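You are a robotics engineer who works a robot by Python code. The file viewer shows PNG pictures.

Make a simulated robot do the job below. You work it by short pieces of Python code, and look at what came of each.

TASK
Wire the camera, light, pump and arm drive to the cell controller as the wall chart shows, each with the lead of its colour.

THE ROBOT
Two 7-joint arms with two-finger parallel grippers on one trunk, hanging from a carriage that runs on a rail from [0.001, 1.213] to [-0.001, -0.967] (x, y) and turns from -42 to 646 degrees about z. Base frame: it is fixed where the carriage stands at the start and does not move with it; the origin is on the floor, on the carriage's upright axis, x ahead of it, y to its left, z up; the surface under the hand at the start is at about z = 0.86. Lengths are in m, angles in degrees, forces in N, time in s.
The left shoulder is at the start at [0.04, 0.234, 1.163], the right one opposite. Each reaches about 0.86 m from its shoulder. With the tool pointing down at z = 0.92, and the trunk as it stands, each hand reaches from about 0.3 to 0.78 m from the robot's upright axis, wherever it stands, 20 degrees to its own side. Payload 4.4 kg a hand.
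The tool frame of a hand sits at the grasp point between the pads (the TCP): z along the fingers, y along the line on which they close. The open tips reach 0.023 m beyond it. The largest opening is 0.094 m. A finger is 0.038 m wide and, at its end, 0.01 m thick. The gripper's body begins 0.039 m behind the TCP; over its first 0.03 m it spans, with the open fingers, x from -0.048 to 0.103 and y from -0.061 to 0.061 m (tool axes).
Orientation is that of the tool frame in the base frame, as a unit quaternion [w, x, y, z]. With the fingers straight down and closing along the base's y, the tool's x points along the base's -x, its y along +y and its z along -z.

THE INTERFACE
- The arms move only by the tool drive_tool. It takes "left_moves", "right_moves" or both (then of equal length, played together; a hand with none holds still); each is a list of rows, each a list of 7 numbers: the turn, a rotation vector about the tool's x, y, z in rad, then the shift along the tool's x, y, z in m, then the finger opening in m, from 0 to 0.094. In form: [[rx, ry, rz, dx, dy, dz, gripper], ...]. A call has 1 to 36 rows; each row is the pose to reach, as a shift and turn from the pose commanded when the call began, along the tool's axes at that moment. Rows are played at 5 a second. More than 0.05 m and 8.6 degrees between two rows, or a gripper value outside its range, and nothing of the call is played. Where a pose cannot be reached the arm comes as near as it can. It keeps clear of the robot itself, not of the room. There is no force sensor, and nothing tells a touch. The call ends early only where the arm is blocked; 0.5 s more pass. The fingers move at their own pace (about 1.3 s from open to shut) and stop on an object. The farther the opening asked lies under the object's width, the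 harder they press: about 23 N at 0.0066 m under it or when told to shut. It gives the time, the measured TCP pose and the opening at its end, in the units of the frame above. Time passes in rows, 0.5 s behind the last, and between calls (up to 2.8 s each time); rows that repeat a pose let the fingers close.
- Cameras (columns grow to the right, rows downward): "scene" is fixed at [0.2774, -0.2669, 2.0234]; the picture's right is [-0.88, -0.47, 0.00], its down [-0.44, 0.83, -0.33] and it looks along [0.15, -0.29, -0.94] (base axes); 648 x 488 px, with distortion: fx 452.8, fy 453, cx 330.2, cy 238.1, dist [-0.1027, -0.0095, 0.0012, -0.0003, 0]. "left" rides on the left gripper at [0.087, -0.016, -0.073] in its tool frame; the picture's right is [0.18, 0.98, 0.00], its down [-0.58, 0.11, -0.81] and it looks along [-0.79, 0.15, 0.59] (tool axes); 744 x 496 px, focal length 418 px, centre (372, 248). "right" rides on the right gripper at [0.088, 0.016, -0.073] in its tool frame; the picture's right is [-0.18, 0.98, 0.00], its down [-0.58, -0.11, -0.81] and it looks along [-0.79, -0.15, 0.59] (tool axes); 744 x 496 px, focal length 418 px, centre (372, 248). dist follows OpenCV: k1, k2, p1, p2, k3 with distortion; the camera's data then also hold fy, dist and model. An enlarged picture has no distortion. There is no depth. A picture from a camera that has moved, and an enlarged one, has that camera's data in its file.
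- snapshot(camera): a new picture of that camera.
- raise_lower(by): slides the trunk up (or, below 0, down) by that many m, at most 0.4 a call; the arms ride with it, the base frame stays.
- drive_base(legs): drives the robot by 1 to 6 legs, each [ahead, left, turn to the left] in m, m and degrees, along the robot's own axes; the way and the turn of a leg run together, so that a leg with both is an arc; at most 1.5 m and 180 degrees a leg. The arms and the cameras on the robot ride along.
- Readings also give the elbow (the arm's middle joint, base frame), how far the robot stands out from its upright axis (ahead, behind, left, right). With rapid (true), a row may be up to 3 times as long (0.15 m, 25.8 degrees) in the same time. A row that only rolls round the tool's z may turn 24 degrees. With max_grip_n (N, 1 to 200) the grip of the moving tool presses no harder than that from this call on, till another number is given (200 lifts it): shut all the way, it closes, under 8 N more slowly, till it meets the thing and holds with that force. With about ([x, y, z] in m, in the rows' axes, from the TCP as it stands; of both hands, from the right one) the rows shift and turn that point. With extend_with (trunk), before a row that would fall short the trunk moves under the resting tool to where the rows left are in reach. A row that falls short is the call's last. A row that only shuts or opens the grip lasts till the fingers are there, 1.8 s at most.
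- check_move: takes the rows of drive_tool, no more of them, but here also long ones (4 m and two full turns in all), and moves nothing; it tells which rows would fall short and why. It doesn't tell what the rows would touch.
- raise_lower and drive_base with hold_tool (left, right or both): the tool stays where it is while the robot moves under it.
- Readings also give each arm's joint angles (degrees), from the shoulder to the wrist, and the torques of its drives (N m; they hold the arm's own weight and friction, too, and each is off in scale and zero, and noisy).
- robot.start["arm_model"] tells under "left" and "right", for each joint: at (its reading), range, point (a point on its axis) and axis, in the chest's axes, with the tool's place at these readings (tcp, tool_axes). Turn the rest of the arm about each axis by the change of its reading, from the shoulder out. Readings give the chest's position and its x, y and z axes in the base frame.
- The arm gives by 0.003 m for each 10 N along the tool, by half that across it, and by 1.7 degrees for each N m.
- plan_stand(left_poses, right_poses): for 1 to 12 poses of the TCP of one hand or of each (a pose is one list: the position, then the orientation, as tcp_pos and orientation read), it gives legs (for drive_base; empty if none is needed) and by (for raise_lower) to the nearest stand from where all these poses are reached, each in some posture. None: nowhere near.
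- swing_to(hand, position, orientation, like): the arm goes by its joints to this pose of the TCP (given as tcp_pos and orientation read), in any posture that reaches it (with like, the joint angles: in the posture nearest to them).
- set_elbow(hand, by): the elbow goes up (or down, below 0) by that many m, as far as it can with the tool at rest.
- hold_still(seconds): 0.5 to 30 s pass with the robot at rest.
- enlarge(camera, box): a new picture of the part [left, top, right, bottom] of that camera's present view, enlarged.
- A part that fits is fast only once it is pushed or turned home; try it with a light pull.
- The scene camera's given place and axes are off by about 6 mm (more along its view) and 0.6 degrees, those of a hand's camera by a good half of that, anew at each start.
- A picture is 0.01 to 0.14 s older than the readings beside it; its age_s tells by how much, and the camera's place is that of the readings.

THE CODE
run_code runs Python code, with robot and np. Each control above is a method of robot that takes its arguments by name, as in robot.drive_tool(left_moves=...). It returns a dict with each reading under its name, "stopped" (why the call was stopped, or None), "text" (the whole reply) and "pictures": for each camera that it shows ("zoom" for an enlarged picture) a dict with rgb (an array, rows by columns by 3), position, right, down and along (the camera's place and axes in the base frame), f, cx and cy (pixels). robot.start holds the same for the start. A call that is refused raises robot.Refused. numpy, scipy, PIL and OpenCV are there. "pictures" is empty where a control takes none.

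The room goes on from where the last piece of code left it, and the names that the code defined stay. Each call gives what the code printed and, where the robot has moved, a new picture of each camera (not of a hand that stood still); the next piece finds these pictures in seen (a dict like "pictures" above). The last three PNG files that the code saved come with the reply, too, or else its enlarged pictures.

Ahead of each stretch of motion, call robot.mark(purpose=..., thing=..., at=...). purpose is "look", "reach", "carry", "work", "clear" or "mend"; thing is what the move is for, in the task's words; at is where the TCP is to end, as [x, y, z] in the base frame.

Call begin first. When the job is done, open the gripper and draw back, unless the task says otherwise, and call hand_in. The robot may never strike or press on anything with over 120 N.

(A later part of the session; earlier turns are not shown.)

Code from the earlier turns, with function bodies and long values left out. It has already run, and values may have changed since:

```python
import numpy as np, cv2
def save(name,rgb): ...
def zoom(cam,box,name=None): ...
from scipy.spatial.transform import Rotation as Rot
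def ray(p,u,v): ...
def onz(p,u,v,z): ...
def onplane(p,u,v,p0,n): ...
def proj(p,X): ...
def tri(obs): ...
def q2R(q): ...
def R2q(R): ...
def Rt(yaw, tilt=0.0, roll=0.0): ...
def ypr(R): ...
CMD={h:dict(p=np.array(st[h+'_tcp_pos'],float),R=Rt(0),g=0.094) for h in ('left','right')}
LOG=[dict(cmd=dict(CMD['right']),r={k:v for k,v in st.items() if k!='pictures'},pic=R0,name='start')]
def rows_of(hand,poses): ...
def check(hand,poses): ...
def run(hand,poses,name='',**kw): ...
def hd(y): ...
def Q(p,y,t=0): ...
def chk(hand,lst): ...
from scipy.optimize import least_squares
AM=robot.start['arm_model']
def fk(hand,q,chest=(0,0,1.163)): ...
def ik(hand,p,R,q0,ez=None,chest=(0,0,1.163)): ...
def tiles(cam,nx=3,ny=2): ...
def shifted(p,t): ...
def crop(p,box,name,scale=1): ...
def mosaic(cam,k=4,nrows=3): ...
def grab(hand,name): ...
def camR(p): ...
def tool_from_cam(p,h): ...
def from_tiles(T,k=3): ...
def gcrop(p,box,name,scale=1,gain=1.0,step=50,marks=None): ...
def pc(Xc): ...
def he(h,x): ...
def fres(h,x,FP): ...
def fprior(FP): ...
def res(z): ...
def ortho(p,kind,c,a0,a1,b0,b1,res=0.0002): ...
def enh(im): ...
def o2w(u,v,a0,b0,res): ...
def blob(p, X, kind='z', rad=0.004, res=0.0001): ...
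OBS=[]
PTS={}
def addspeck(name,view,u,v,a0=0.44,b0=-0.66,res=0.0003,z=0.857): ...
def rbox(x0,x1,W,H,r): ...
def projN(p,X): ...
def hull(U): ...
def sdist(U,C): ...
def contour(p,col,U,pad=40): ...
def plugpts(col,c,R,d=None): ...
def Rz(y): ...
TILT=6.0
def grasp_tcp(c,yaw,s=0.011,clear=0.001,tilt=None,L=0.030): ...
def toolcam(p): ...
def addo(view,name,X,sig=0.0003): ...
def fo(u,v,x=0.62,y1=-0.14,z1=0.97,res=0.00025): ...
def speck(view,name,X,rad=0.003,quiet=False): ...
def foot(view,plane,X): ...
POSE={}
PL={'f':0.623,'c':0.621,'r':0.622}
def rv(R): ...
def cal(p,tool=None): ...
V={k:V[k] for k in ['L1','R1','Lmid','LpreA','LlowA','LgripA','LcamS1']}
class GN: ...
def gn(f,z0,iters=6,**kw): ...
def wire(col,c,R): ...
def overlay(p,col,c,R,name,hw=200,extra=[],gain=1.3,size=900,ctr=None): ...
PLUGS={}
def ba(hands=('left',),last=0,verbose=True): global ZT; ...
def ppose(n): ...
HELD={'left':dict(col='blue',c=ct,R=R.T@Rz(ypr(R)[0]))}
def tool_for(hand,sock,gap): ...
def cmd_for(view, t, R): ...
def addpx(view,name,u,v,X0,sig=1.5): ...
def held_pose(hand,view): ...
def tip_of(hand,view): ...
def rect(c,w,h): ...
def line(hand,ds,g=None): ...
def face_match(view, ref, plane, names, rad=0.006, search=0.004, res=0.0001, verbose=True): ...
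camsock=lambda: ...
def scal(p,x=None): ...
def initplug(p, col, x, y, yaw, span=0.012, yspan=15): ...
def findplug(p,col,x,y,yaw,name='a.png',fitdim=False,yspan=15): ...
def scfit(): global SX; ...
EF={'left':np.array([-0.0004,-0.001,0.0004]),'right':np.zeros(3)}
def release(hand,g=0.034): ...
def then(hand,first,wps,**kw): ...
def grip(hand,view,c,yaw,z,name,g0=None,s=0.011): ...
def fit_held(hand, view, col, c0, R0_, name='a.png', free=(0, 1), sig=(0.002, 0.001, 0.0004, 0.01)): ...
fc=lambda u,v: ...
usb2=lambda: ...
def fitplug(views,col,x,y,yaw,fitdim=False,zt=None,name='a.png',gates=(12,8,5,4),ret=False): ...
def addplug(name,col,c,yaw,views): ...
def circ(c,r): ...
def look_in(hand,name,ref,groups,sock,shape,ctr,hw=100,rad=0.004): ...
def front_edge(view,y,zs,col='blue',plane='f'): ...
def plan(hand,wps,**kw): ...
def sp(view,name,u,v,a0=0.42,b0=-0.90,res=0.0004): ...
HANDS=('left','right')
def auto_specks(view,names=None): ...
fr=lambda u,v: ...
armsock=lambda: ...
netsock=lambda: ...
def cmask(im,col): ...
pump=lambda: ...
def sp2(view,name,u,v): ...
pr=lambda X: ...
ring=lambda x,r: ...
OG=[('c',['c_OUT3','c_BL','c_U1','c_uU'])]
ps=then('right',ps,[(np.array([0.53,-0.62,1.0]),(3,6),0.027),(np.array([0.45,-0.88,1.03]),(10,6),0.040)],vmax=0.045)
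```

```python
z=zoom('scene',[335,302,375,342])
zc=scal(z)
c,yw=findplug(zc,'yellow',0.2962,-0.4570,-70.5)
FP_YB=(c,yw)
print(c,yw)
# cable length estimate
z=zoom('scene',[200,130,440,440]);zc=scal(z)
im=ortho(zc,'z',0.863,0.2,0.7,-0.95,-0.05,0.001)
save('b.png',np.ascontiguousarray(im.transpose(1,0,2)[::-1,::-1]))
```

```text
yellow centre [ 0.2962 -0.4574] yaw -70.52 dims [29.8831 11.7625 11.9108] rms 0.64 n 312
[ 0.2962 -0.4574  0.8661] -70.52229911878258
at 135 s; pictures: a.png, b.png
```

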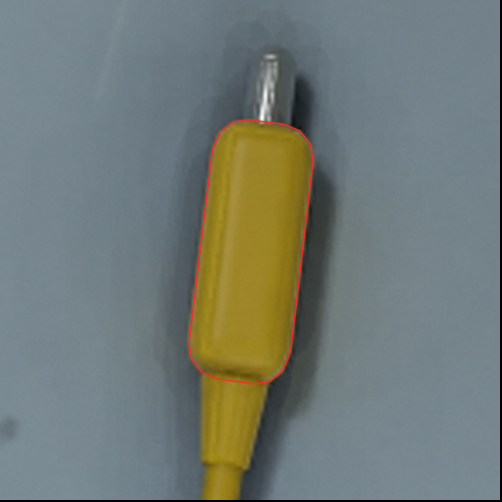

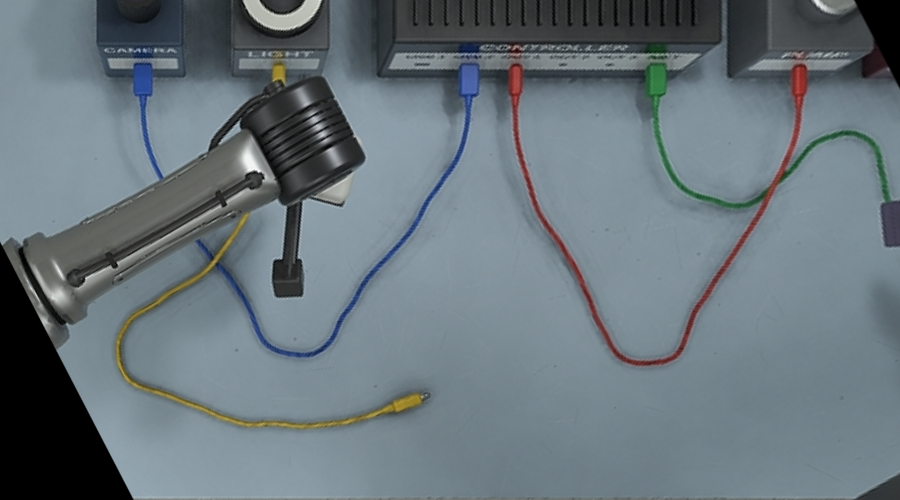

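```python
cY,yY=FP_YB
hov=grasp_tcp(cY,yY,clear=0.0012)-EF['left']+[0,0,0.026]
print(hov,TILT)
ps=plan('left',[(np.array([0.36,-0.40,0.975]),(-52,6),0.030),(hov,(yY,TILT),0.030)],vmax=0.04)
print(len(ps));print(check('left',ps))
ps2=then('left',ps,[(hov-[0,0,0.026],(yY,TILT),0.030)],vmax=0.02)
print(check('left',ps2))
ps3=then('left',ps2,[(hov+[0.01,-0.01,0.02],(yY+3,TILT),0.030),(np.array([0.52,-0.64,0.945]),(-4,6),0.03),(np.array([0.585,-0.645,0.928]),(0,6),0.03)],vmax=0.045,wmax=8)
print(len(ps3))
print(check('left',ps3[1::2]))
l=[l for l in LOG if l.get('hand')=='left'][-1]['r'];print(l['left_joint angles'],l['left_elbow'])
for l in LOG:
    if l.get('hand')=='left': print(l['name'],np.round(l['cmd']['p'],3),np.round(ypr(l['cmd']['R']),1),l['r']['left_joint angles'],l['r']['left_elbow'])
```

```text
[ 0.2907 -0.4403  0.9121] 6.0
12
every row is in reach
every row is in reach
32
every row is in reach
[83.8, 50.4, -82.0, 112.5, 83.2, -90.2, 46.4] [0.3007, -0.0581, 1.1378]
base [ 0.564 -0.579  1.258] [-0. -0.  0.] [106.6, 3.2, -71.0, 60.6, 95.6, -115.2, 61.5] [0.3961, -0.3376, 1.2795]
mid [ 0.525 -0.42   1.06 ] [-55.   3.   0.] [93.7, 36.3, -85.5, 101.7, 93.8, -93.2, 11.0] [0.3571, -0.1342, 1.1878]
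preA [ 0.526 -0.357  0.955] [-102.    5.    0.] [83.2, 44.5, -88.2, 101.8, 87.9, -84.6, -44.7] [0.3246, -0.0902, 1.1307]
lowA [ 0.519 -0.378  0.911] [-85.2   6.    0. ] [79.1, 42.8, -90.1, 102.7, 83.1, -79.2, -25.3] [0.3295, -0.099, 1.1106]
gripA [ 0.518 -0.378  0.886] [-84.3   6.    0. ] [76.8, 42.4, -90.8, 101.7, 81.0, -77.3, -24.5] [0.33, -0.0979, 1.0967]
camS1 [ 0.532 -0.193  0.945] [-0.  6.  0.] [79.4, 61.6, -85.2, 100.6, 80.6, -81.8, 39.3] [0.2401, -0.0161, 1.1312]
camS2 [ 0.576 -0.196  0.927] [-0.2  6.1 -0.2] [80.0, 55.4, -87.3, 89.9, 81.0, -79.6, 35.0] [0.274, -0.0412, 1.1211]
camI1 [ 0.584 -0.196  0.928] [-0.2  6.1 -0.2] [80.2, 54.5, -87.0, 88.2, 81.3, -80.0, 34.0] [0.2771, -0.0433, 1.122]
camI2 [ 0.59  -0.197  0.927] [-0.2  6.1 -0.2] [80.2, 53.6, -86.9, 86.8, 81.4, -80.1, 33.5] [0.282, -0.0481, 1.121]
camI3 [ 0.597 -0.198  0.926] [-0.2  6.1 -0.2] [80.2, 53.0, -86.7, 85.5, 81.8, -80.4, 32.8] [0.2835, -0.0469, 1.1198]
camI4 [ 0.601 -0.198  0.925] [-0.2  6.1 -0.2] [80.1, 52.4, -86.6, 84.3, 82.1, -80.5, 32.1] [0.2882, -0.051, 1.1197]
camP [ 0.587 -0.196  0.927] [-0.2  6.1 -0.2] [79.5, 53.8, -86.4, 86.7, 81.0, -79.4, 33.2] [0.2822, -0.0447, 1.1209]
camN [ 0.591 -0.196  0.926] [-0.2  6.1 -0.2] [79.6, 53.5, -86.3, 86.3, 81.1, -79.6, 33.0] [0.28, -0.0477, 1.1181]
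camR [ 0.593 -0.196  0.926] [-0.2  6.1 -0.2] [79.6, 53.2, -86.1, 85.6, 81.3, -80.1, 32.7] [0.2864, -0.0482, 1.1196]
relA [ 0.573 -0.197  0.956] [-0.2  6.1 -0.2] [83.3, 56.4, -87.2, 91.8, 82.7, -82.3, 35.6] [0.274, -0.0344, 1.1368]
lowB [ 0.446 -0.317  0.912] [-64.6   6.    0. ] [77.4, 57.5, -90.1, 119.5, 79.0, -78.0, -2.2] [0.2613, -0.0307, 1.1135]
gripB [ 0.445 -0.316  0.886] [-63.8   6.    0. ] [74.6, 57.2, -91.1, 118.4, 76.0, -75.7, -1.4] [0.2586, -0.0332, 1.1018]
usbS [ 0.571 -0.51   0.926] [-0.1  6.1 -0.1] [79.7, 20.8, -87.2, 87.4, 74.7, -86.4, 66.8] [0.3926, -0.2264, 1.0984]
usbI1 [ 0.584 -0.509  0.927] [-0.1  6.1 -0.1] [79.9, 20.0, -86.8, 84.7, 75.2, -86.4, 64.8] [0.3961, -0.2258, 1.1015]
usbI2 [ 0.594 -0.509  0.926] [-0.1  6.1 -0.1] [80.0, 19.2, -86.6, 82.4, 75.6, -86.6, 63.2] [0.3991, -0.2339, 1.1019]
usbP [ 0.583 -0.51   0.927] [-0.1  6.1 -0.1] [79.6, 19.9, -86.6, 84.1, 74.9, -86.2, 64.1] [0.3952, -0.2324, 1.1011]
relB [ 0.563 -0.509  0.956] [-0.1  6.1 -0.1] [81.4, 21.8, -85.0, 90.3, 76.3, -89.3, 67.9] [0.3945, -0.2159, 1.1097]
lowYA [ 0.346 -0.417  0.913] [-68.3   6.    0. ] [75.4, 46.9, -92.6, 136.6, 71.1, -82.8, 22.1] [0.3068, -0.0766, 1.0955]
gripYA [ 0.346 -0.417  0.886] [-68.3   6.    0. ] [72.4, 46.6, -94.4, 134.9, 66.9, -81.1, 21.3] [0.3061, -0.0781, 1.0787]
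lightS [ 0.572 -0.327  0.927] [-0.1  6.   0. ] [79.0, 43.6, -85.5, 95.0, 77.2, -84.1, 51.4] [0.3258, -0.0902, 1.1075]
lightI1 [ 0.586 -0.327  0.926] [-0.1  6.   0. ] [79.1, 42.2, -85.2, 92.0, 77.4, -84.1, 49.7] [0.3333, -0.1007, 1.1061]
lightI2 [ 0.596 -0.327  0.926] [-0.1  6.   0. ] [79.3, 41.2, -85.0, 89.9, 77.9, -84.5, 48.5] [0.3365, -0.1048, 1.1098]
lightP [ 0.585 -0.327  0.927] [-0.1  6.   0. ] [79.5, 42.0, -86.2, 91.5, 77.5, -83.3, 49.6] [0.3294, -0.1006, 1.1117]
relYA [ 0.5   -0.335  1.   ] [-15.   6.   0.] [83.8, 50.4, -82.0, 112.5, 83.2, -90.2, 46.4] [0.3007, -0.0581, 1.1378]
at 135 s; pictures: scene
```

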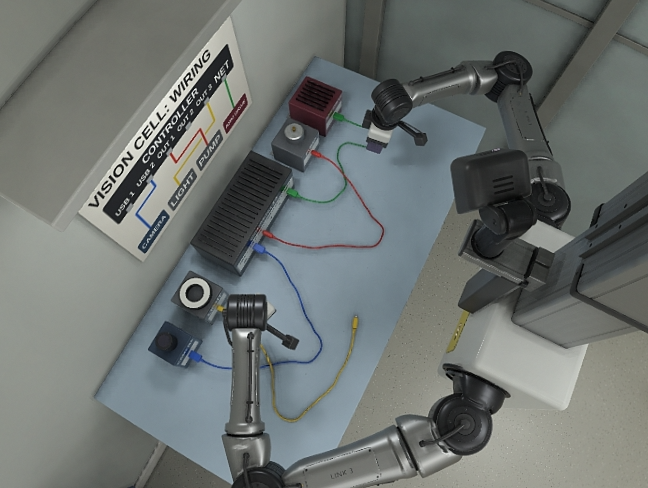

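```python
print(ik('left',hov,Rt(yY,6),np.array([75.4,46.9,-92.6,136.6,71.1,-82.8,22.1]),ez=1.09,chest=(0,-0.564,1.163)))
print(AM['left']['range'])
robot.mark(purpose="reach",thing="yellow lead's second plug",at=[float(x) for x in hov-[0,0,0.026]])
r=run('left',ps,'lowYB')
p=grab('left','LlowYB')
auto_specks('LlowYB')
ba(hands=HANDS,last=1)
c,yw=findplug(cal(p),'yellow',cY[0],cY[1],yY)
```

```text
(array([ 77.,  42., -97., 144.,  68., -84.,  32.]), 0.0011, array([ 0.3293, -0.1012,  1.0901]))
[[-66.0, 170.0], [-23.0, 147.0], [-147.0, 147.0], [2.0, 144.0], [-164.0, 164.0], [-115.0, 115.0], [-172.0, 172.0]]
lowYB t 138.0 stopped None n 12 tcp [ 0.2939 -0.4394  0.9165] err mm [3.1634 0.8782 4.4277] ypr [-69.3017   5.8845  -0.2512] open 0.0299
   joints [73.5, 42.8, -92.9, 143.8, 68.5, -86.3, 31.8] tq [20.55, 1.34, 9.28, 3.02, -0.13, -0.02, 0.07] elbow [0.3215, -0.0957, 1.0803] chest [-0.001, -0.5622, 1.1647]
LlowYB specks []
left HE mm [-1.4339  0.9166  1.712 ] deg [0.2094 0.2088 0.05  ] sd [0.1652 0.1178 0.2987 0.0401 0.0579 0.0403]
right HE mm [-0.2747  3.1774 -3.7568] deg [0.3576 0.2116 0.1318] sd [0.1725 0.1183 0.299  0.038  0.0605 0.0381]
zt 0.86012 0.00031 {'c': 0.62027, 'f': 0.62093, 'r': 0.62017} {'blue': array([29.7622, 17.7606, 10.8735]), 'green': array([29.6098, 15.7179, 13.8157]), 'red': array([29.8424, 12.0746, 11.8551]), 'yellow': array([29.8837, 11.7631, 11.9141])}
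  LlowYB [ 0.2936 -0.4391  0.915 ] [-69.4221   5.9696  -0.1983] e mm [2.8763 1.1538 2.9665]
rms 0.52 0.55 [('Rout1S', 'c_OUT3', array([ 2.7, -1.3])), ('Rout1S', 's16', array([-2.9,  0.8])), ('Rout1S', 'c_U1', array([-3.7, -0.1]))]
yellow centre [ 0.2939 -0.4564] yaw -70.57 dims [29.8837 11.7631 11.9141] rms 1.33 n 627
at 138 s; pictures: scene, left, a.png
```

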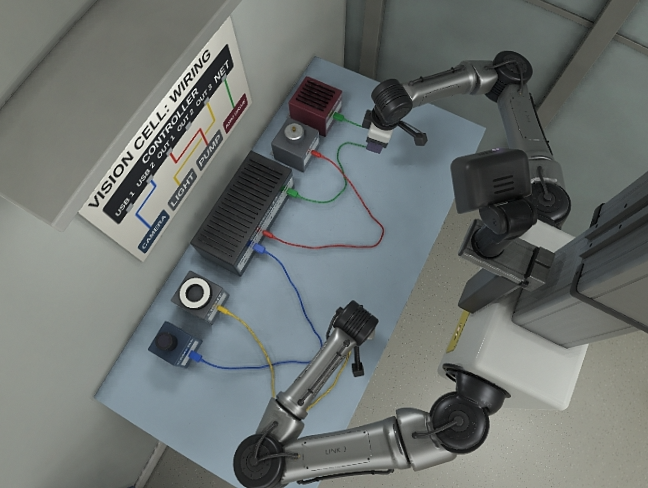

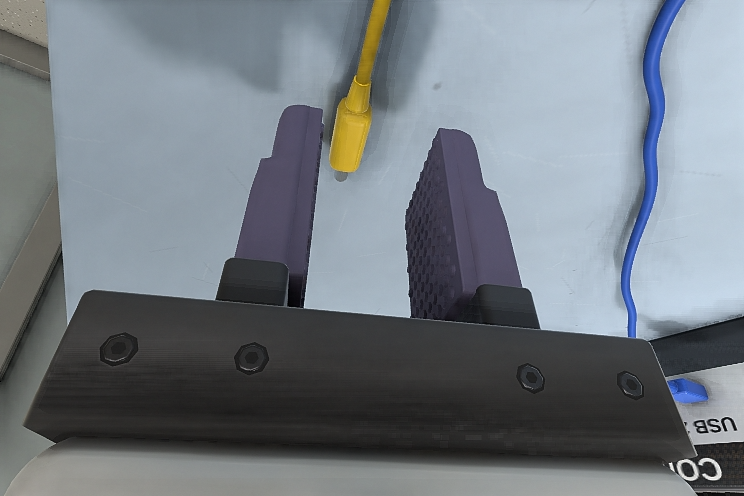

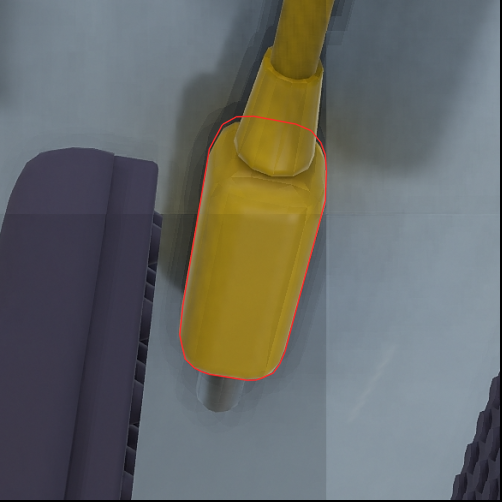

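```python
p['touch']=True
addplug('YB2','yellow',c,yw,['LlowYB'])
ba(hands=HANDS,last=1)
c,R=ppose('YB2');yw=np.degrees(PLUGS['YB2']['x'][2]);print(c,yw)
overlay(cal(p),'yellow',c,R,'a.png',hw=260)
want=grasp_tcp(c,yw,s=0.011);print(want)
q0=np.array(r['left_joint angles'])
P_,R_,pts=fk('left',q0,np.array(r['chest position']));print('fk now',P_,ypr(R_),pts[3])
def ikfree(p,R,q0,ez,chest):
    def res(q):
        P,Rr,pts=fk('left',q,np.array(chest))
        return np.r_[(P-p)*1000,np.degrees(Rot.from_matrix(Rr.T@R).as_rotvec())*3,(pts[3][2]-ez)*300,(q-q0)*0.002]
    return least_squares(res,q0).x.round(1)
dfk=P_-np.array(r['left_tcp_pos'])
print(ikfree(hov+dfk,Rt(yY,6),q0,1.08,r['chest position']))
for ez in (1.05,1.065,1.08,1.1): print(ez,ikfree(np.r_[want[:2],0.8857]+dfk,Rt(yw,6),q0,ez,r['chest position']))
```

```text
yellow centre [ 0.2939 -0.4564] yaw -70.57 dims [29.8837 11.7631 11.9141] rms 1.34 n 628
left HE mm [-1.4228  0.9066  1.7114] deg [0.2074 0.2047 0.0451] sd [0.1653 0.1178 0.2987 0.0401 0.058  0.0403]
right HE mm [-0.2738  3.177  -3.7649] deg [0.3581 0.2149 0.131 ] sd [0.1725 0.1183 0.299  0.038  0.0605 0.0381]
zt 0.86011 0.00031 {'c': 0.62025, 'f': 0.6209, 'r': 0.62015} {'blue': array([29.7618, 17.7594, 10.871 ]), 'green': array([29.6102, 15.7186, 13.8156]), 'red': array([29.8422, 12.0749, 11.8555]), 'yellow': array([29.8832, 11.7625, 11.9098])}
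  LlowYB [ 0.2956 -0.4382  0.916 ] [-69.2823   5.9684  -0.2457] e mm [4.8629 2.031  3.9419]
rms 0.52 0.53 [('Rout1S', 'c_OUT3', array([ 2.7, -1.3])), ('Rout1S', 's16', array([-2.8,  0.8])), ('Rout1S', 'c_U1', array([-3.7, -0.1]))]
[ 0.2964 -0.4566  0.8661] -70.50402897945119
[ 0.2906 -0.4402  0.886 ]
fk now [ 0.2943 -0.4375  0.9165] [-69.3413   5.9644  -0.1885] [ 0.3223 -0.0963  1.0791]
[ 73.9  42.5 -94.6 144.   67.4 -85.5  31.5]
1.05 [ 67.6  42.8 -93.4 142.3  62.3 -86.5  29.2]
1.065 [ 71.1  42.5 -97.2 142.3  62.7 -83.9  30.6]
1.08 [  74.7   42.1 -101.   142.3   63.   -81.3   31.9]
1.1 [  79.2   41.3 -105.9  142.3   63.4  -77.8   33.7]
at 138 s; pictures: a.png
```

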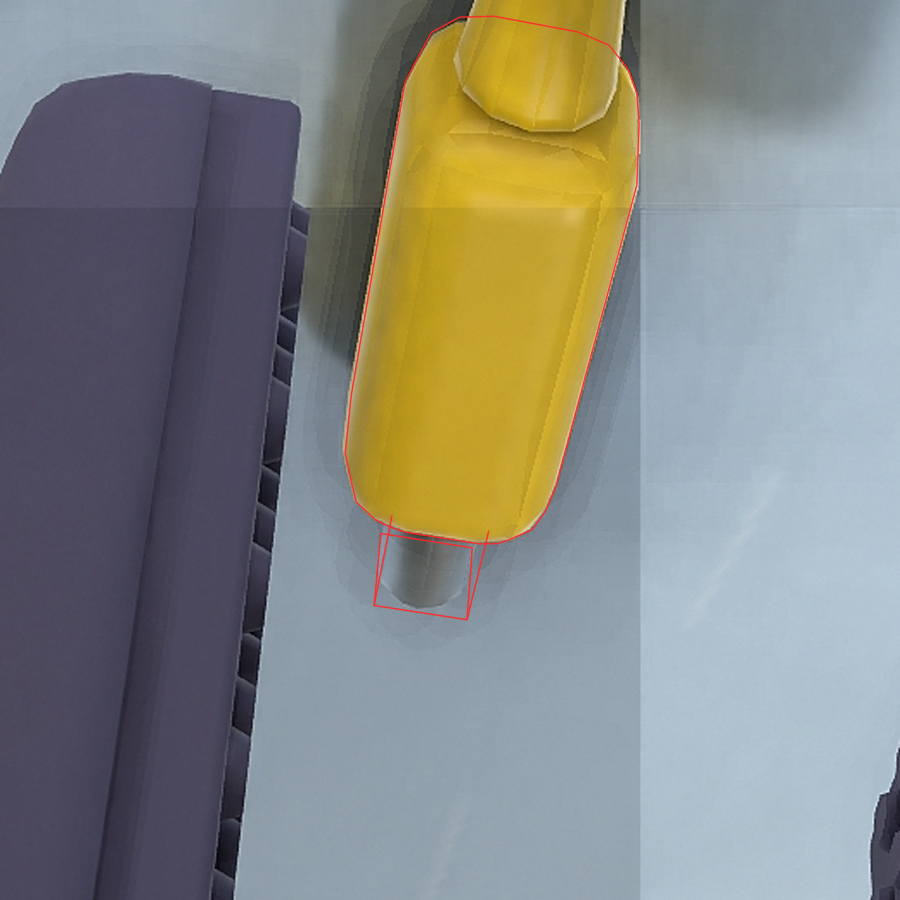

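```python
cY=np.array([0.2950,-0.4575,0.8661]);yY=-70.5
g=grasp_tcp(cY,yY,s=0.011)-EF['left'];g[2]=0.8858
print(g)
ps=plan('left',[(g,(yY,TILT),0.026)],vmax=0.012)
r=run('left',ps,'downYB')
p=grab('left','LdownYB');p['touch']=True
c,yw=fitplug([cal(p,(np.array(r['left_tcp_pos']),q2R(r['left_orientation'])))],'yellow',cY[0],cY[1],yY,gates=(40,25,12,8,5))
```

```text
[ 0.2895 -0.4404  0.8858]
downYB t 139.3 stopped None n 4 tcp [ 0.2946 -0.4394  0.8905] err mm [5.0749 0.9922 4.7   ] ypr [-69.2075   5.8876  -0.2562] open 0.026
   joints [70.4, 42.6, -95.2, 142.1, 63.8, -85.0, 30.9] tq [19.54, 1.23, 9.21, 3.45, -0.17, -0.02, 0.01] elbow [0.3174, -0.0971, 1.0607] chest [-0.001, -0.5622, 1.1647]
yellow centre [ 0.2958 -0.4569] yaw -70.6 dims [29.8832 11.7625 11.9098] rms 1.78 n 635
at 139 s; pictures: scene, left, a.png
```

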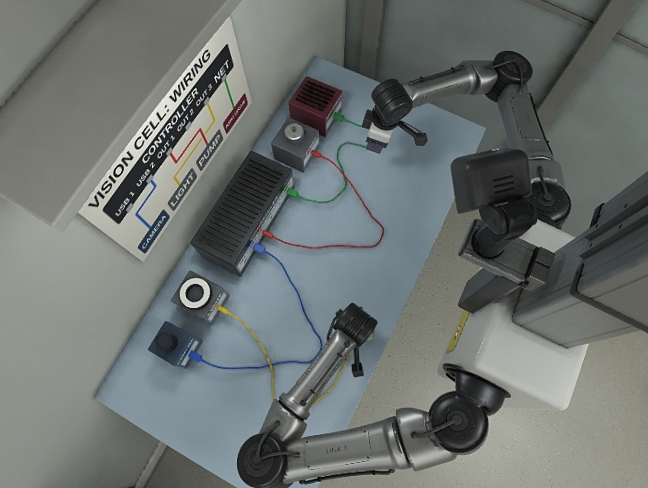

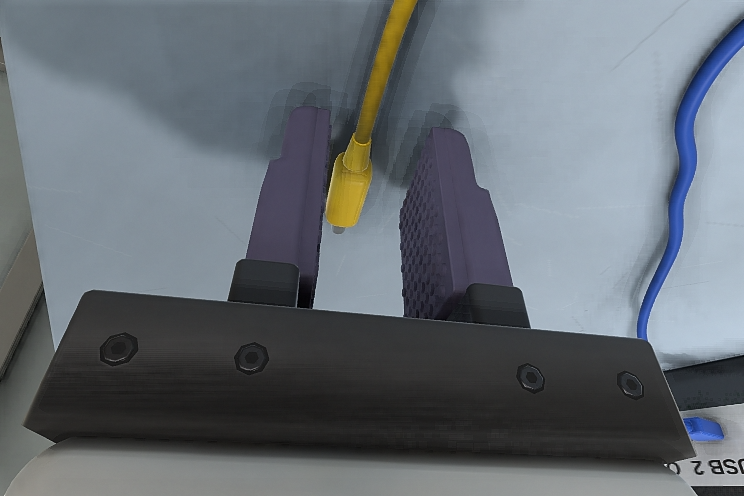

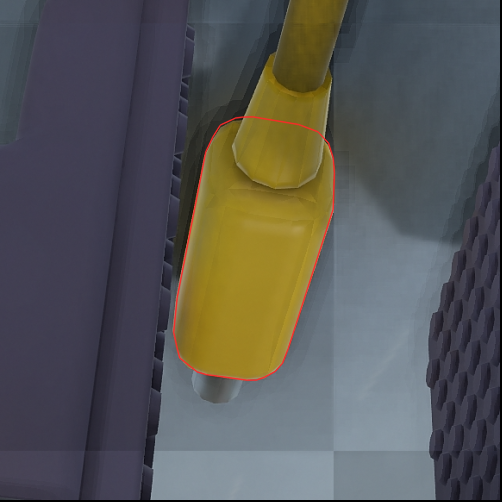

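```python
for l in LOG[-26:]:
    rr=l['r'];print(l['name'],rr['left_tcp_pos'],np.round(ypr(q2R(rr['left_orientation'])),2),rr['chest position'])
print(LOG[-2]['r']['text']);print(LOG[-1]['r']['text'])
```

```text
armP [0.5002, -0.336, 1.002] [-14.97   6.14  -0.12] [-0.0007, -0.564, 1.161]
armN [0.4981, -0.3358, 1.002] [-14.97   6.03  -0.13] [-0.0002, -0.5633, 1.1619]
relGA [0.4988, -0.336, 1.0011] [-14.97   6.14  -0.12] [0.0002, -0.5631, 1.1619]
lowGB [0.4987, -0.3361, 1.0011] [-14.97   6.14  -0.12] [0.0002, -0.563, 1.1624]
gripGB [0.4987, -0.3361, 1.001] [-14.97   6.14  -0.12] [0.0002, -0.5631, 1.1624]
netS [0.4986, -0.3361, 1.001] [-14.97   6.14  -0.12] [-0.0008, -0.564, 1.1631]
netI [0.4957, -0.3364, 0.9998] [-14.97   6.03  -0.13] [-0.0024, -0.5646, 1.1629]
netP [0.4987, -0.3351, 1.0015] [-14.97   6.14  -0.12] [0.0002, -0.5643, 1.1629]
relGB [0.4983, -0.3351, 1.0012] [-14.97   6.14  -0.12] [-0.0002, -0.5642, 1.163]
lowRA [0.4979, -0.3367, 1.0008] [-14.97   6.14  -0.12] [-0.001, -0.5642, 1.1628]
gripRA [0.498, -0.3366, 1.0008] [-14.97   6.14  -0.12] [-0.0009, -0.5641, 1.1628]
pumpS [0.498, -0.3366, 1.0008] [-14.97   6.14  -0.12] [-0.0009, -0.5641, 1.1632]
pumpI1 [0.4977, -0.3351, 1.0002] [-14.97   6.03  -0.13] [-0.0009, -0.5634, 1.1633]
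pumpI2 [0.494, -0.3355, 1.0003] [-14.97   6.03  -0.13] [-0.0022, -0.5638, 1.1638]
pumpP [0.4993, -0.3364, 1.0007] [-14.97   6.14  -0.12] [-0.0004, -0.5638, 1.1628]
relRA [0.4989, -0.335, 1.0018] [-14.97   6.14  -0.12] [-0.0006, -0.5634, 1.165]
lowRB [0.4988, -0.3349, 1.0018] [-14.97   6.14  -0.12] [-0.0005, -0.5654, 1.1642]
gripRB [0.4988, -0.3349, 1.0018] [-14.97   6.14  -0.12] [-0.0005, -0.5654, 1.1642]
out1S [0.4988, -0.3349, 1.0018] [-14.97   6.14  -0.12] [-0.0002, -0.5647, 1.165]
out1I [0.4959, -0.3359, 1.0007] [-14.97   6.03  -0.13] [-0.0024, -0.5636, 1.1635]
out1I2 [0.4946, -0.337, 0.9985] [-14.86   5.92  -0.15] [-0.0026, -0.5645, 1.1647]
out1P [0.4997, -0.3348, 1.0019] [-14.96   6.02  -0.02] [0.0007, -0.5635, 1.1654]
out1R [0.4993, -0.3352, 1.0018] [-14.96   6.02  -0.02] [-0.0002, -0.564, 1.1633]
rpark [0.4993, -0.335, 1.0016] [-14.96   6.02  -0.02] [-0.0002, -0.5639, 1.1638]
lowYB [0.2939, -0.4394, 0.9165] [-69.3    5.88  -0.25] [-0.001, -0.5622, 1.1647]
downYB [0.2946, -0.4394, 0.8905] [-69.21   5.89  -0.26] [-0.001, -0.5622, 1.1647]
t: 138.0
left_tcp_pos: [0.2939, -0.4394, 0.9165]
left_orientation: [0.041, 0.568, 0.822, -0.031]
left_opening: 0.0299
left_joint angles: [73.5, 42.8, -92.9, 143.8, 68.5, -86.3, 31.8]
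left_joint torques: [20.55, 1.34, 9.28, 3.02, -0.13, -0.02, 0.07]
left_elbow: [0.3215, -0.0957, 1.0803]
left hand out of reach, approached as far as the arm can: row 12 (row 12: joint 4 at its end (1 is at the shoulder); short by 0.007 m and 1.0 degrees)
right_tcp_pos: [0.4506, -0.8808, 1.0308]
right_orientation: [0.054, -0.088, 0.995, 0.006]
right_opening: 0.0399
right_joint angles: [77.8, 65.6, -70.6, 120.7, 85.7, -95.2, 43.8]
right_joint torques: [19.06, 2.76, 7.22, 0.38, -0.02, 0.02, 0.01]
right_elbow: [0.2191, -1.127, 1.1392]
left joints allow a turn about the tool's z of: [220.0, -150.0]
trunk travel left (down, up): [-0.3, 0.47]
robot x, y, heading: [0.0025, -0.5641, 0.3]
stands out: [0.495, 0.094, 0.533, 0.639]
chest position: [-0.001, -0.5622, 1.1647]
chest axes: [[1.0, 0.0015, 0.0001], [-0.0015, 1.0, 0.0], [-0.0001, 0.0, 1.0]]
t: 139.3
left_tcp_pos: [0.2946, -0.4394, 0.8905]
left_orientation: [0.041, 0.567, 0.822, -0.031]
left_opening: 0.026
left_joint angles: [70.4, 42.6, -95.2, 142.1, 63.8, -85.0, 30.9]
left_joint torques: [19.54, 1.23, 9.21, 3.45, -0.17, -0.02, 0.01]
left_elbow: [0.3174, -0.0971, 1.0607]
right_tcp_pos: [0.4505, -0.8809, 1.0307]
right_orientation: [0.054, -0.087, 0.995, 0.006]
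right_opening: 0.0399
right_joint angles: [77.8, 65.6, -70.6, 120.7, 85.7, -95.2, 43.8]
right_joint torques: [19.98, 2.34, 7.62, 0.71, -0.07, -0.03, -0.04]
right_elbow: [0.2191, -1.127, 1.1392]
left joints allow a turn about the tool's z of: [230.0, -160.0]
trunk travel left (down, up): [-0.3, 0.47]
robot x, y, heading: [0.0025, -0.5641, 0.3]
stands out: [0.495, 0.094, 0.533, 0.639]
chest position: [-0.001, -0.5622, 1.1647]
chest axes: [[1.0, 0.0015, 0.0], [-0.0015, 1.0, 0.0], [0.0, 0.0, 1.0]]
at 139 s; pictures: none, as the robot has not moved
```

```python
old=dict(CMD['left'])
rr=LOG[-1]['r']
for l in LOG:
    if l.get('hand')=='left' and l['name'] in('lowA','gripA','lowB','gripB','lowYA','gripYA'):
        print(l['name'],np.round((np.array(l['r']['left_tcp_pos'])-l['cmd']['p'])*1000,1),np.round(ypr(q2R(l['r']['left_orientation']))-ypr(l['cmd']['R']),2))
for n in V:
    if V[n]['hand']=='left' and n in POSE: print(n,np.round((POSE[n][0]-np.array(V[n]['read']['left_tcp_pos']))*1000,1),np.round(ypr(POSE[n][1])-ypr(q2R(V[n]['read']['left_orientation'])),2))
```

```text
lowA [ 0.2 -0.9  0.4] [-0.02 -0.16 -0.08]
gripA [-1.8 -1.6  0.3] [ 0.21 -0.25 -0.22]
lowB [-1.4 -0.8  0.3] [-0.19 -0.02 -0.01]
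gripB [-0.8  0.3  0.5] [ 0.3  -0.05  0.18]
lowYA [-2.6 -0.9  0.8] [ 0.12 -0.09  0.26]
gripYA [-1.7 -1.7  1.4] [ 0.06 -0.09  0.26]
L1 [0.6 0.3 1.1] [-0.02  0.06 -0.01]
Lmid [ 0.1 -1.  -0.6] [ 0.13 -0.04 -0.13]
LpreA [-0.1  1.4  0.3] [-0.05  0.27 -0.09]
LlowA [-0.6  0.4  0.2] [-0.    0.18  0.04]
LgripA [1.1 0.7 0.8] [-0.1   0.23  0.04]
LcamS1 [ 1.5  0.1 -0.9] [-0.01  0.02  0.03]
LcamS2 [0.3 0.8 0.8] [-0.02  0.09 -0.05]
LcamI1 [ 0.5  0.4 -1.4] [-0.03 -0.01 -0.07]
LcamI2 [ 0.1 -0.5  0.2] [ 0.03  0.03 -0.  ]
LcamI3 [-0.3  0.5 -1.2] [ 0.04  0.09 -0.05]
LcamI4 [ 0.2 -0.4 -0.7] [0.06 0.01 0.11]
LcamP [ 0.7 -0.3 -0.6] [-0.04  0.11  0.09]
LcamN [ 0.8 -0.3 -0.7] [-0.05  0.05 -0.  ]
LcamR [ 0.1  1.3 -1.5] [0.01 0.01 0.07]
LlowB [ 0.7  0.4 -0.2] [0.2  0.04 0.08]
LgripB [ 0.3 -0.7 -0.5] [-0.13  0.02 -0.08]
LusbS [ 1.5 -0.2  0.8] [-0.15 -0.02 -0.06]
LusbI1 [ 0.8  0.5 -0.5] [-0.01 -0.02  0.09]
LusbI2 [ 1.9  0.9 -0.4] [-0.03  0.    0.05]
LusbP [ 1.9  0.8 -0.3] [ 0.03  0.08 -0.02]
LlowYA [1.4 0.6 0.1] [-0.01  0.05 -0.07]
LgripYA [ 0.6  1.2 -0.2] [ 0.02  0.04 -0.1 ]
LlightS [-0.5  0.2  0.5] [-0.    0.09 -0.03]
LlightI1 [ 0.6 -0.1 -1. ] [ 0.04 -0.01  0.04]
LlightI2 [ 1.8  0.7 -0.9] [-0.06  0.08  0.  ]
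LlightP [ 1.8  0.7 -1. ] [ 0.02  0.09 -0.09]
Lwait [ 0.7  0.  -0.8] [ 0.03 -0.05  0.07]
LlowYB [ 1.7  1.2 -0.5] [0.02 0.08 0.01]
at 139 s; pictures: none, as the robot has not moved
```

```python
ba(hands=HANDS,last=1,verbose=False)
addplug('YB2','yellow',c,yw,['LdownYB'])
ba(hands=HANDS,last=2)
c,R=ppose('YB2');yw=np.degrees(PLUGS['YB2']['x'][2]);print(c,yw)
overlay(cal(V['LdownYB']),'yellow',c,R,'a.png',hw=300)
t,Rr=POSE['LdownYB']
print('want',grasp_tcp(c,yw),'now',t,ypr(Rr),(grasp_tcp(c,yw)-t)*1000)
for n in ['LgripA','LgripB','LgripYA']: print(n,POSE[n][0],V[n]['cmd']['p'],ypr(POSE[n][1]))
```

```text
yellow centre [ 0.296  -0.4558] yaw -70.58 dims [29.8832 11.7625 11.9098] rms 1.78 n 635
left HE mm [-1.4207  0.9044  1.7124] deg [0.2065 0.2037 0.0446] sd [0.1652 0.1178 0.2986 0.04   0.0579 0.0403]
right HE mm [-0.2732  3.1774 -3.7651] deg [0.3582 0.2149 0.1311] sd [0.1724 0.1183 0.299  0.038  0.0604 0.0381]
zt 0.86011 0.00031 {'c': 0.62025, 'f': 0.62089, 'r': 0.62015} {'blue': array([29.7613, 17.7589, 10.8704]), 'green': array([29.6103, 15.7186, 13.8157]), 'red': array([29.8423, 12.075 , 11.8555]), 'yellow': array([29.8661, 11.7834, 11.8807])}
  LlowYB [ 0.2955 -0.438   0.9159] [-69.2834   5.9623  -0.247 ] e mm [4.7518 2.2577 3.8652]
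  LdownYB [ 0.2952 -0.4392  0.8901] [-69.267    5.9315  -0.2136] e mm [5.7066 1.2369 4.3166]
rms 0.52 0.53 [('Rout1S', 'c_OUT3', array([ 2.7, -1.3])), ('Rout1S', 's16', array([-2.8,  0.8])), ('Rout1S', 'c_U1', array([-3.7, -0.1]))]
[ 0.2963 -0.4563  0.8661] -70.49124428053912
want [ 0.2905 -0.44    0.886 ] now [ 0.2952 -0.4392  0.8901] [-69.267    5.9315  -0.2136] [-4.7358 -0.806  -4.1448]
LgripA [ 0.5176 -0.3794  0.8867] [ 0.5183 -0.3785  0.8856] [-84.1882   5.9793  -0.1728]
LgripB [ 0.4447 -0.3167  0.8857] [ 0.4452 -0.3163  0.8857] [-63.6847   5.9768   0.1047]
LgripYA [ 0.3453 -0.4171  0.8868] [ 0.3464 -0.4166  0.8856] [-68.1772   5.9519   0.1633]
at 139 s; pictures: a.png
```

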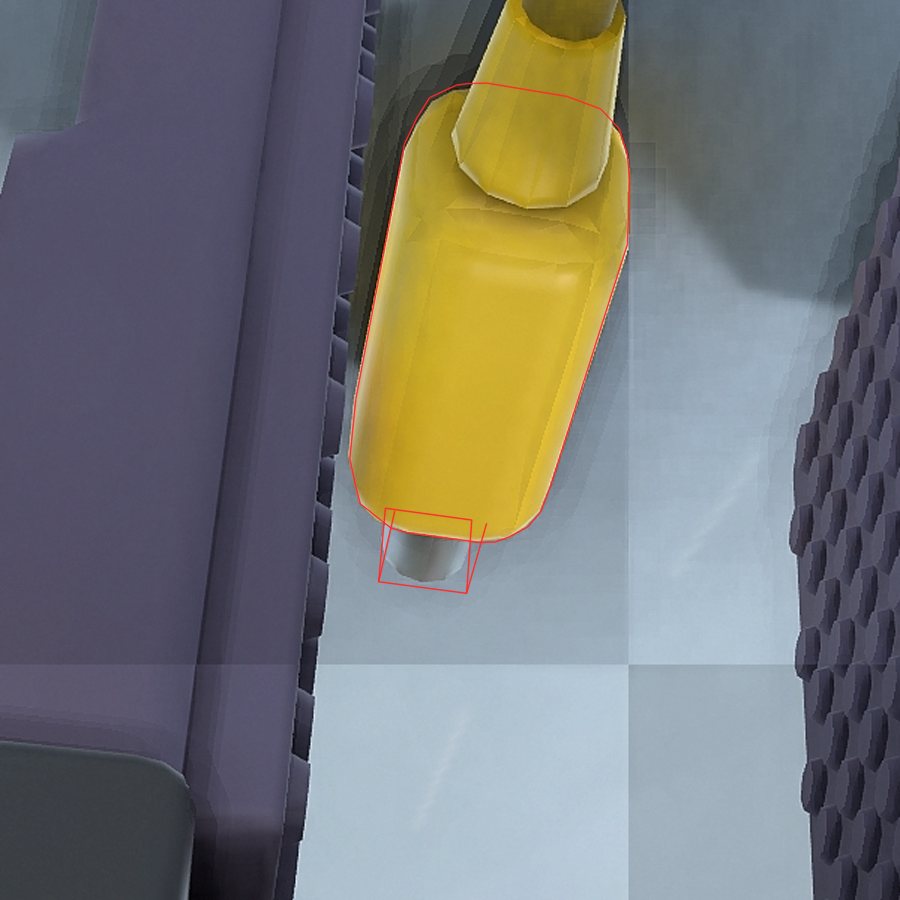

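```python
CMD['left']=dict(p=np.array([0.2957,-0.4386,0.8896]),R=Rt(-69.33,5.96,-0.2),g=0.026)
g=CMD['left']['p']+np.array([-4.6,-0.8,-3.9])/1000
ps=plan('left',[(g,(-70.55,TILT,0),0.026)],vmax=0.012)
ps+=[(ps[-1][0],ps[-1][1],0.0)]
t_=check('left',ps);print(t_)
if 'every row' in t_:
    r=run('left',ps,'gripYB');print([l for l in r['text'].split('\n') if 'reach' in l])
    p=grab('left','LgripYB')
    ba(hands=HANDS,last=1)
    t,Rr=POSE['LgripYB'];c,R=ppose('YB2')
    cc=Rr.T@(c-t);print('c in tool',cc*1000,ypr(Rr))
    cc[1]=-0.0002
    HELD['left']=dict(col='yellow',c=cc,R=Rr.T@Rz(ypr(Rr)[0]))
    print(HELD['left'])
    overlay(toolcam(p),'yellow',HELD['left']['c'],HELD['left']['R'],'a.png',hw=300)
```

```text
every row is in reach
gripYB t 141.2 stopped None n 4 tcp [ 0.2894 -0.4423  0.887 ] err mm [-1.7 -2.9  1.3] ypr [-70.7691   5.9583  -0.2695] open 0.011
   joints [69.9, 42.4, -95.8, 142.5, 62.8, -84.9, 30.1] tq [19.21, 1.59, 8.18, 4.37, -0.2, -0.01, -0.03] elbow [0.3179, -0.0982, 1.0581] chest [-0.001, -0.5622, 1.1646]
[]
left HE mm [-1.4221  0.8989  1.7123] deg [0.2049 0.2041 0.0426] sd [0.1652 0.1177 0.2986 0.04   0.0579 0.0403]
right HE mm [-0.273   3.1771 -3.766 ] deg [0.3582 0.215  0.1309] sd [0.1724 0.1183 0.299  0.038  0.0604 0.0381]
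zt 0.86011 0.00031 {'c': 0.62024, 'f': 0.62089, 'r': 0.62015} {'blue': array([29.7618, 17.7591, 10.8707]), 'green': array([29.6102, 15.7186, 13.8156]), 'red': array([29.8422, 12.0749, 11.8555]), 'yellow': array([29.8664, 11.7836, 11.8809])}
  LgripYB [ 0.2902 -0.4399  0.8865] [-70.7438   5.9994  -0.1664] e mm [-0.8614 -0.5161  0.7792]
rms 0.52 0.53 [('Rout1S', 'c_OUT3', array([ 2.7, -1.3])), ('Rout1S', 's16', array([-2.8,  0.8])), ('Rout1S', 'c_U1', array([-3.7, -0.1]))]
c in tool [-15.1978   0.3647  22.1345] [-70.7438   5.9994  -0.1664]
{'col': 'yellow', 'c': array([-0.0152, -0.0002,  0.0221]), 'R': array([[-0.9945, -0.0003, -0.1045],
       [-0.    ,  1.    , -0.0029],
       [ 0.1045, -0.0029, -0.9945]])}
at 141 s; pictures: scene, left, a.png
```

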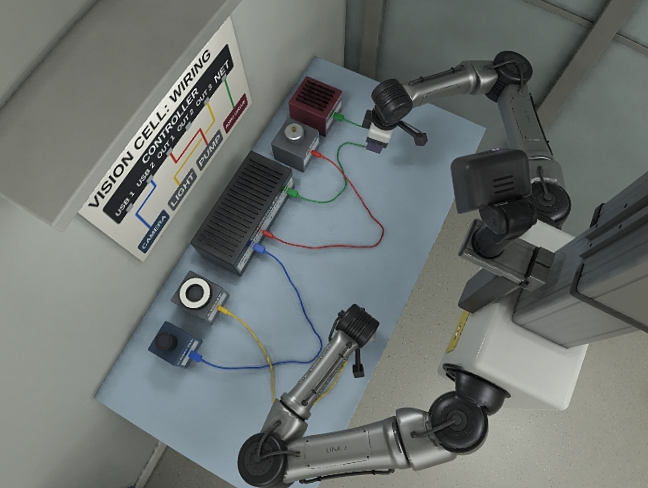

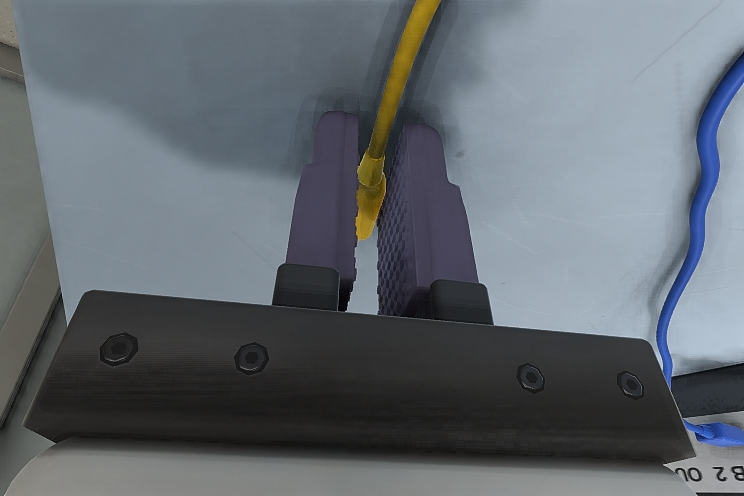

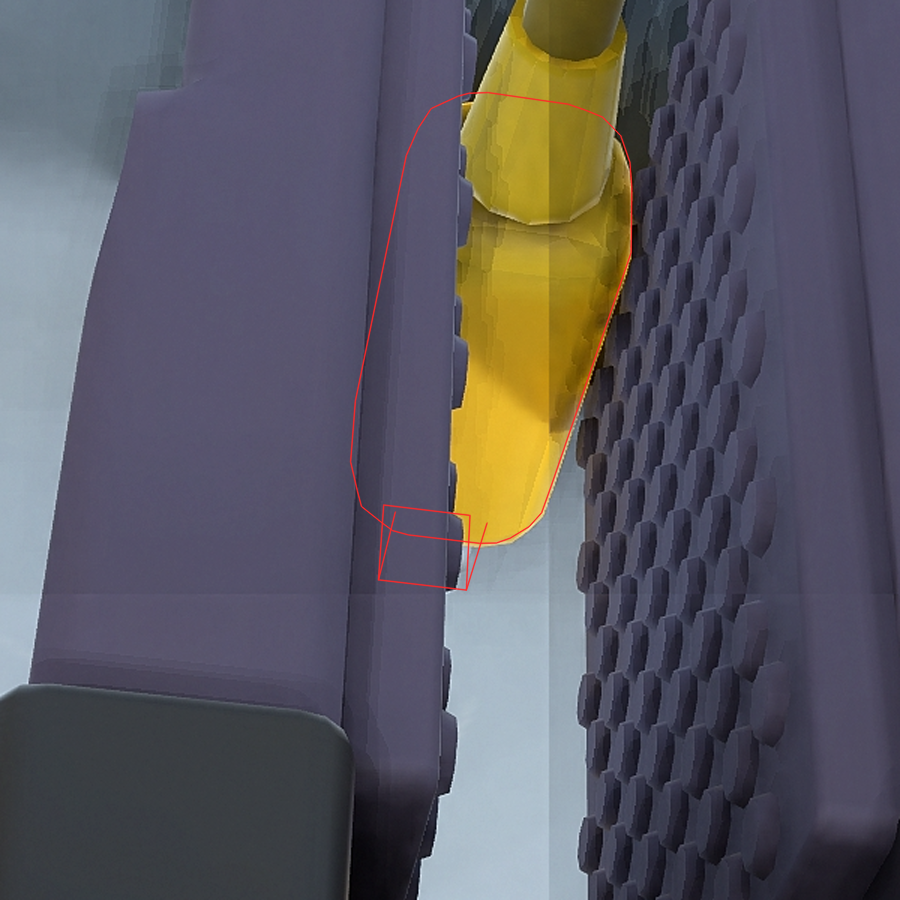

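```python
sock=PTS['c_OUT3'].copy();print(sock)
pT,RT=tool_for('left',sock,0.007);pT=pT-EF['left'];a=ypr(RT);print(pT,a)
c0=CMD['left']['p']
ps=plan('left',[(c0+[0.018,-0.014,0.036],(-68,6,0),0.0),(np.array([0.41,-0.57,0.965]),(-35,6,0),0.0),(np.array([0.52,pT[1]+0.003,0.942]),(-3,a[1],a[2]),0.0),(pT,a,0.0)],vmax=0.035,hold=1)
print(len(ps));t_=check('left',ps);print(t_)
if 'every row' in t_:
    robot.mark(purpose="carry",thing="yellow lead's second plug to OUT 3",at=[float(x) for x in pT])
    r=run('left',ps,'out3S');print([l for l in r['text'].split('\n') if 'reach' in l])
    p=grab('left','Lout3S')
```

```text
[ 0.6201 -0.6454  0.9072]
[ 0.5715 -0.6443  0.9275] [-0.      5.9994 -0.1664]
19
every row is in reach
out3S t 145.3 stopped None n 19 tcp [ 0.5701 -0.6442  0.9283] err mm [-1.4091  0.1323  0.807 ] ypr [-0.2346  5.7307 -0.103 ] open 0.011
   joints [77.8, 1.1, -84.1, 70.6, 71.3, -88.9, 68.3] tq [31.85, -1.85, 11.74, 1.4, -0.18, 0.09, 0.23] elbow [0.4087, -0.3559, 1.0868] chest [-0.0013, -0.5634, 1.166]
[]
at 145 s; pictures: scene, left, 891_zoom.png, 892_zoom.png, 893_zoom.png
```

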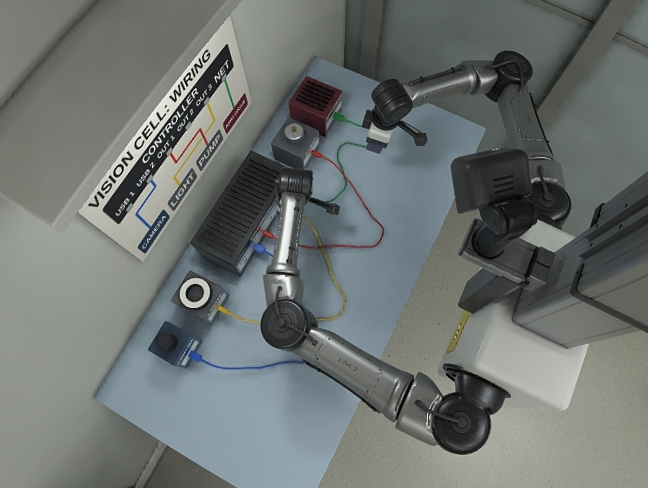

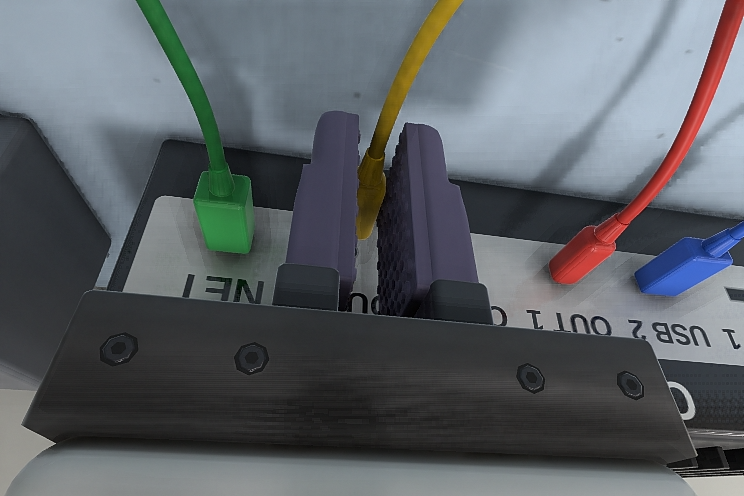

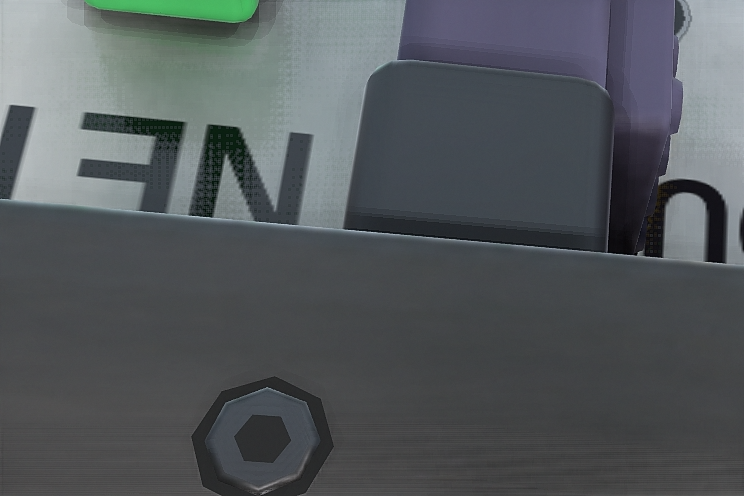

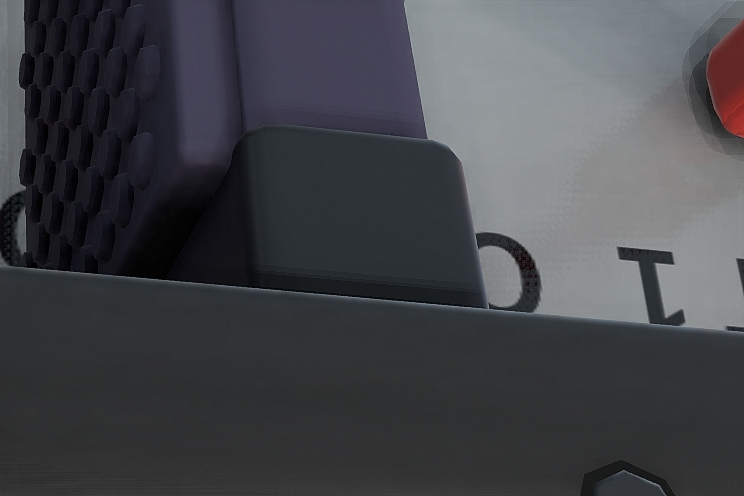

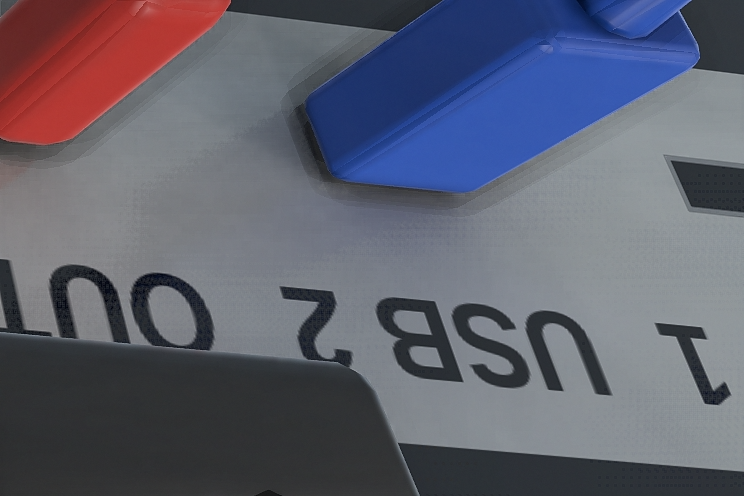

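```python
ba(hands=HANDS,last=1)
P=cal(p)
for n in PTS:
    if n.startswith('c_'): print(n,PTS[n],np.round(proj(P,PTS[n])/4),[o[0] for o in OBS if o[1]==n])
im=ortho(P,'x',PL['c'],-0.73,-0.46,0.87,0.945,0.0002)
im2=ortho(cal(V['RnetS']),'x',PL['c'],-0.73,-0.46,0.87,0.945,0.0002)
im3=ortho(cal(V['Rout1S']),'x',PL['c'],-0.73,-0.46,0.87,0.945,0.0002)
save('a.png',np.ascontiguousarray(np.vstack([i[::-1,::-1] for i in (im,im2,im3)])))
```

```text
left HE mm [-1.4232  0.8943  1.7131] deg [0.2036 0.204  0.0407] sd [0.1651 0.1177 0.2986 0.04   0.0579 0.0402]
right HE mm [-0.2726  3.1765 -3.7664] deg [0.358  0.2149 0.1305] sd [0.1724 0.1183 0.299  0.038  0.0604 0.0381]
zt 0.86011 0.00031 {'c': 0.62024, 'f': 0.62089, 'r': 0.62015} {'blue': array([29.7625, 17.7596, 10.8713]), 'green': array([29.6103, 15.7186, 13.8155]), 'red': array([29.8422, 12.0749, 11.8555]), 'yellow': array([29.867 , 11.7838, 11.8814])}
  Lout3S [ 0.5705 -0.6446  0.9284] [-0.2342  5.8145 -0.1307] e mm [-0.9637 -0.2948  0.9231]
rms 0.52 0.53 [('Rout1S', 'c_OUT3', array([ 2.7, -1.3])), ('Rout1S', 's16', array([-2.8,  0.8])), ('Rout1S', 'c_U1', array([-3.7, -0.1]))]
c_USB1 [ 0.6202 -0.4657  0.9063] [738. 293.] ['Lmid']
c_USB2 [ 0.6202 -0.5109  0.9063] [649. 283.] ['Lmid']
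c_OUT1 [ 0.6201 -0.5553  0.907 ] [557. 274.] ['Lmid', 'LusbS', 'LusbI1', 'LusbI2', 'LusbP', 'Rmid', 'RcarryG1']
c_OUT2 [ 0.6202 -0.6006  0.9069] [455. 262.] ['Lmid', 'LusbS', 'LusbI1', 'LusbI2', 'LusbP', 'Rmid', 'RnetS', 'RnetI', 'RnetP']
c_OUT3 [ 0.6201 -0.6454  0.9072] [347. 251.] ['Lmid', 'Rmid', 'RnetS', 'RnetI', 'RnetP', 'Rout1S', 'Rout1I', 'Rout1I2', 'Rout1P']
c_BL [ 0.6202 -0.4352  0.8909] [778. 270.] ['Lmid', 'LusbS', 'LusbI1', 'LusbI2', 'LusbP', 'LlightS', 'LlightI1', 'LlightI2', 'LlightP', 'Rout1S', 'Rout1I', 'Rout1I2', 'Rout1P']
c_o2 [ 0.6202 -0.5861  0.9287] [495. 315.] ['Lmid', 'LusbS', 'LusbI1', 'LusbI2', 'LusbP', 'Rmid']
c_d2 [ 0.6202 -0.616   0.9287] [421. 308.] ['Lmid', 'LusbS', 'Rmid']
c_U2T [ 0.6202 -0.5029  0.9103] [668. 293.] ['LusbS']
c_NET [ 0.6202 -0.6901  0.9061] [231. 235.] ['Rmid', 'R1']
c_TR [ 0.6202 -0.7209  0.9394] [115. 310.] ['Rmid', 'R1', 'RpumpS']
c_BR [ 0.6202 -0.7208  0.8901] [158. 192.] ['Rmid', 'R1', 'RpumpS', 'RpumpI1', 'RpumpI2', 'RpumpP']
c_U1 [ 0.6202 -0.4648  0.906 ] [739. 292.] ['Rout1S', 'Rout1I', 'Rout1I2', 'Rout1P']
c_uU [ 0.6202 -0.449   0.9283] [792. 343.] ['Rout1S', 'Rout1I', 'Rout1I2', 'Rout1P']
at 145 s; pictures: a.png
```

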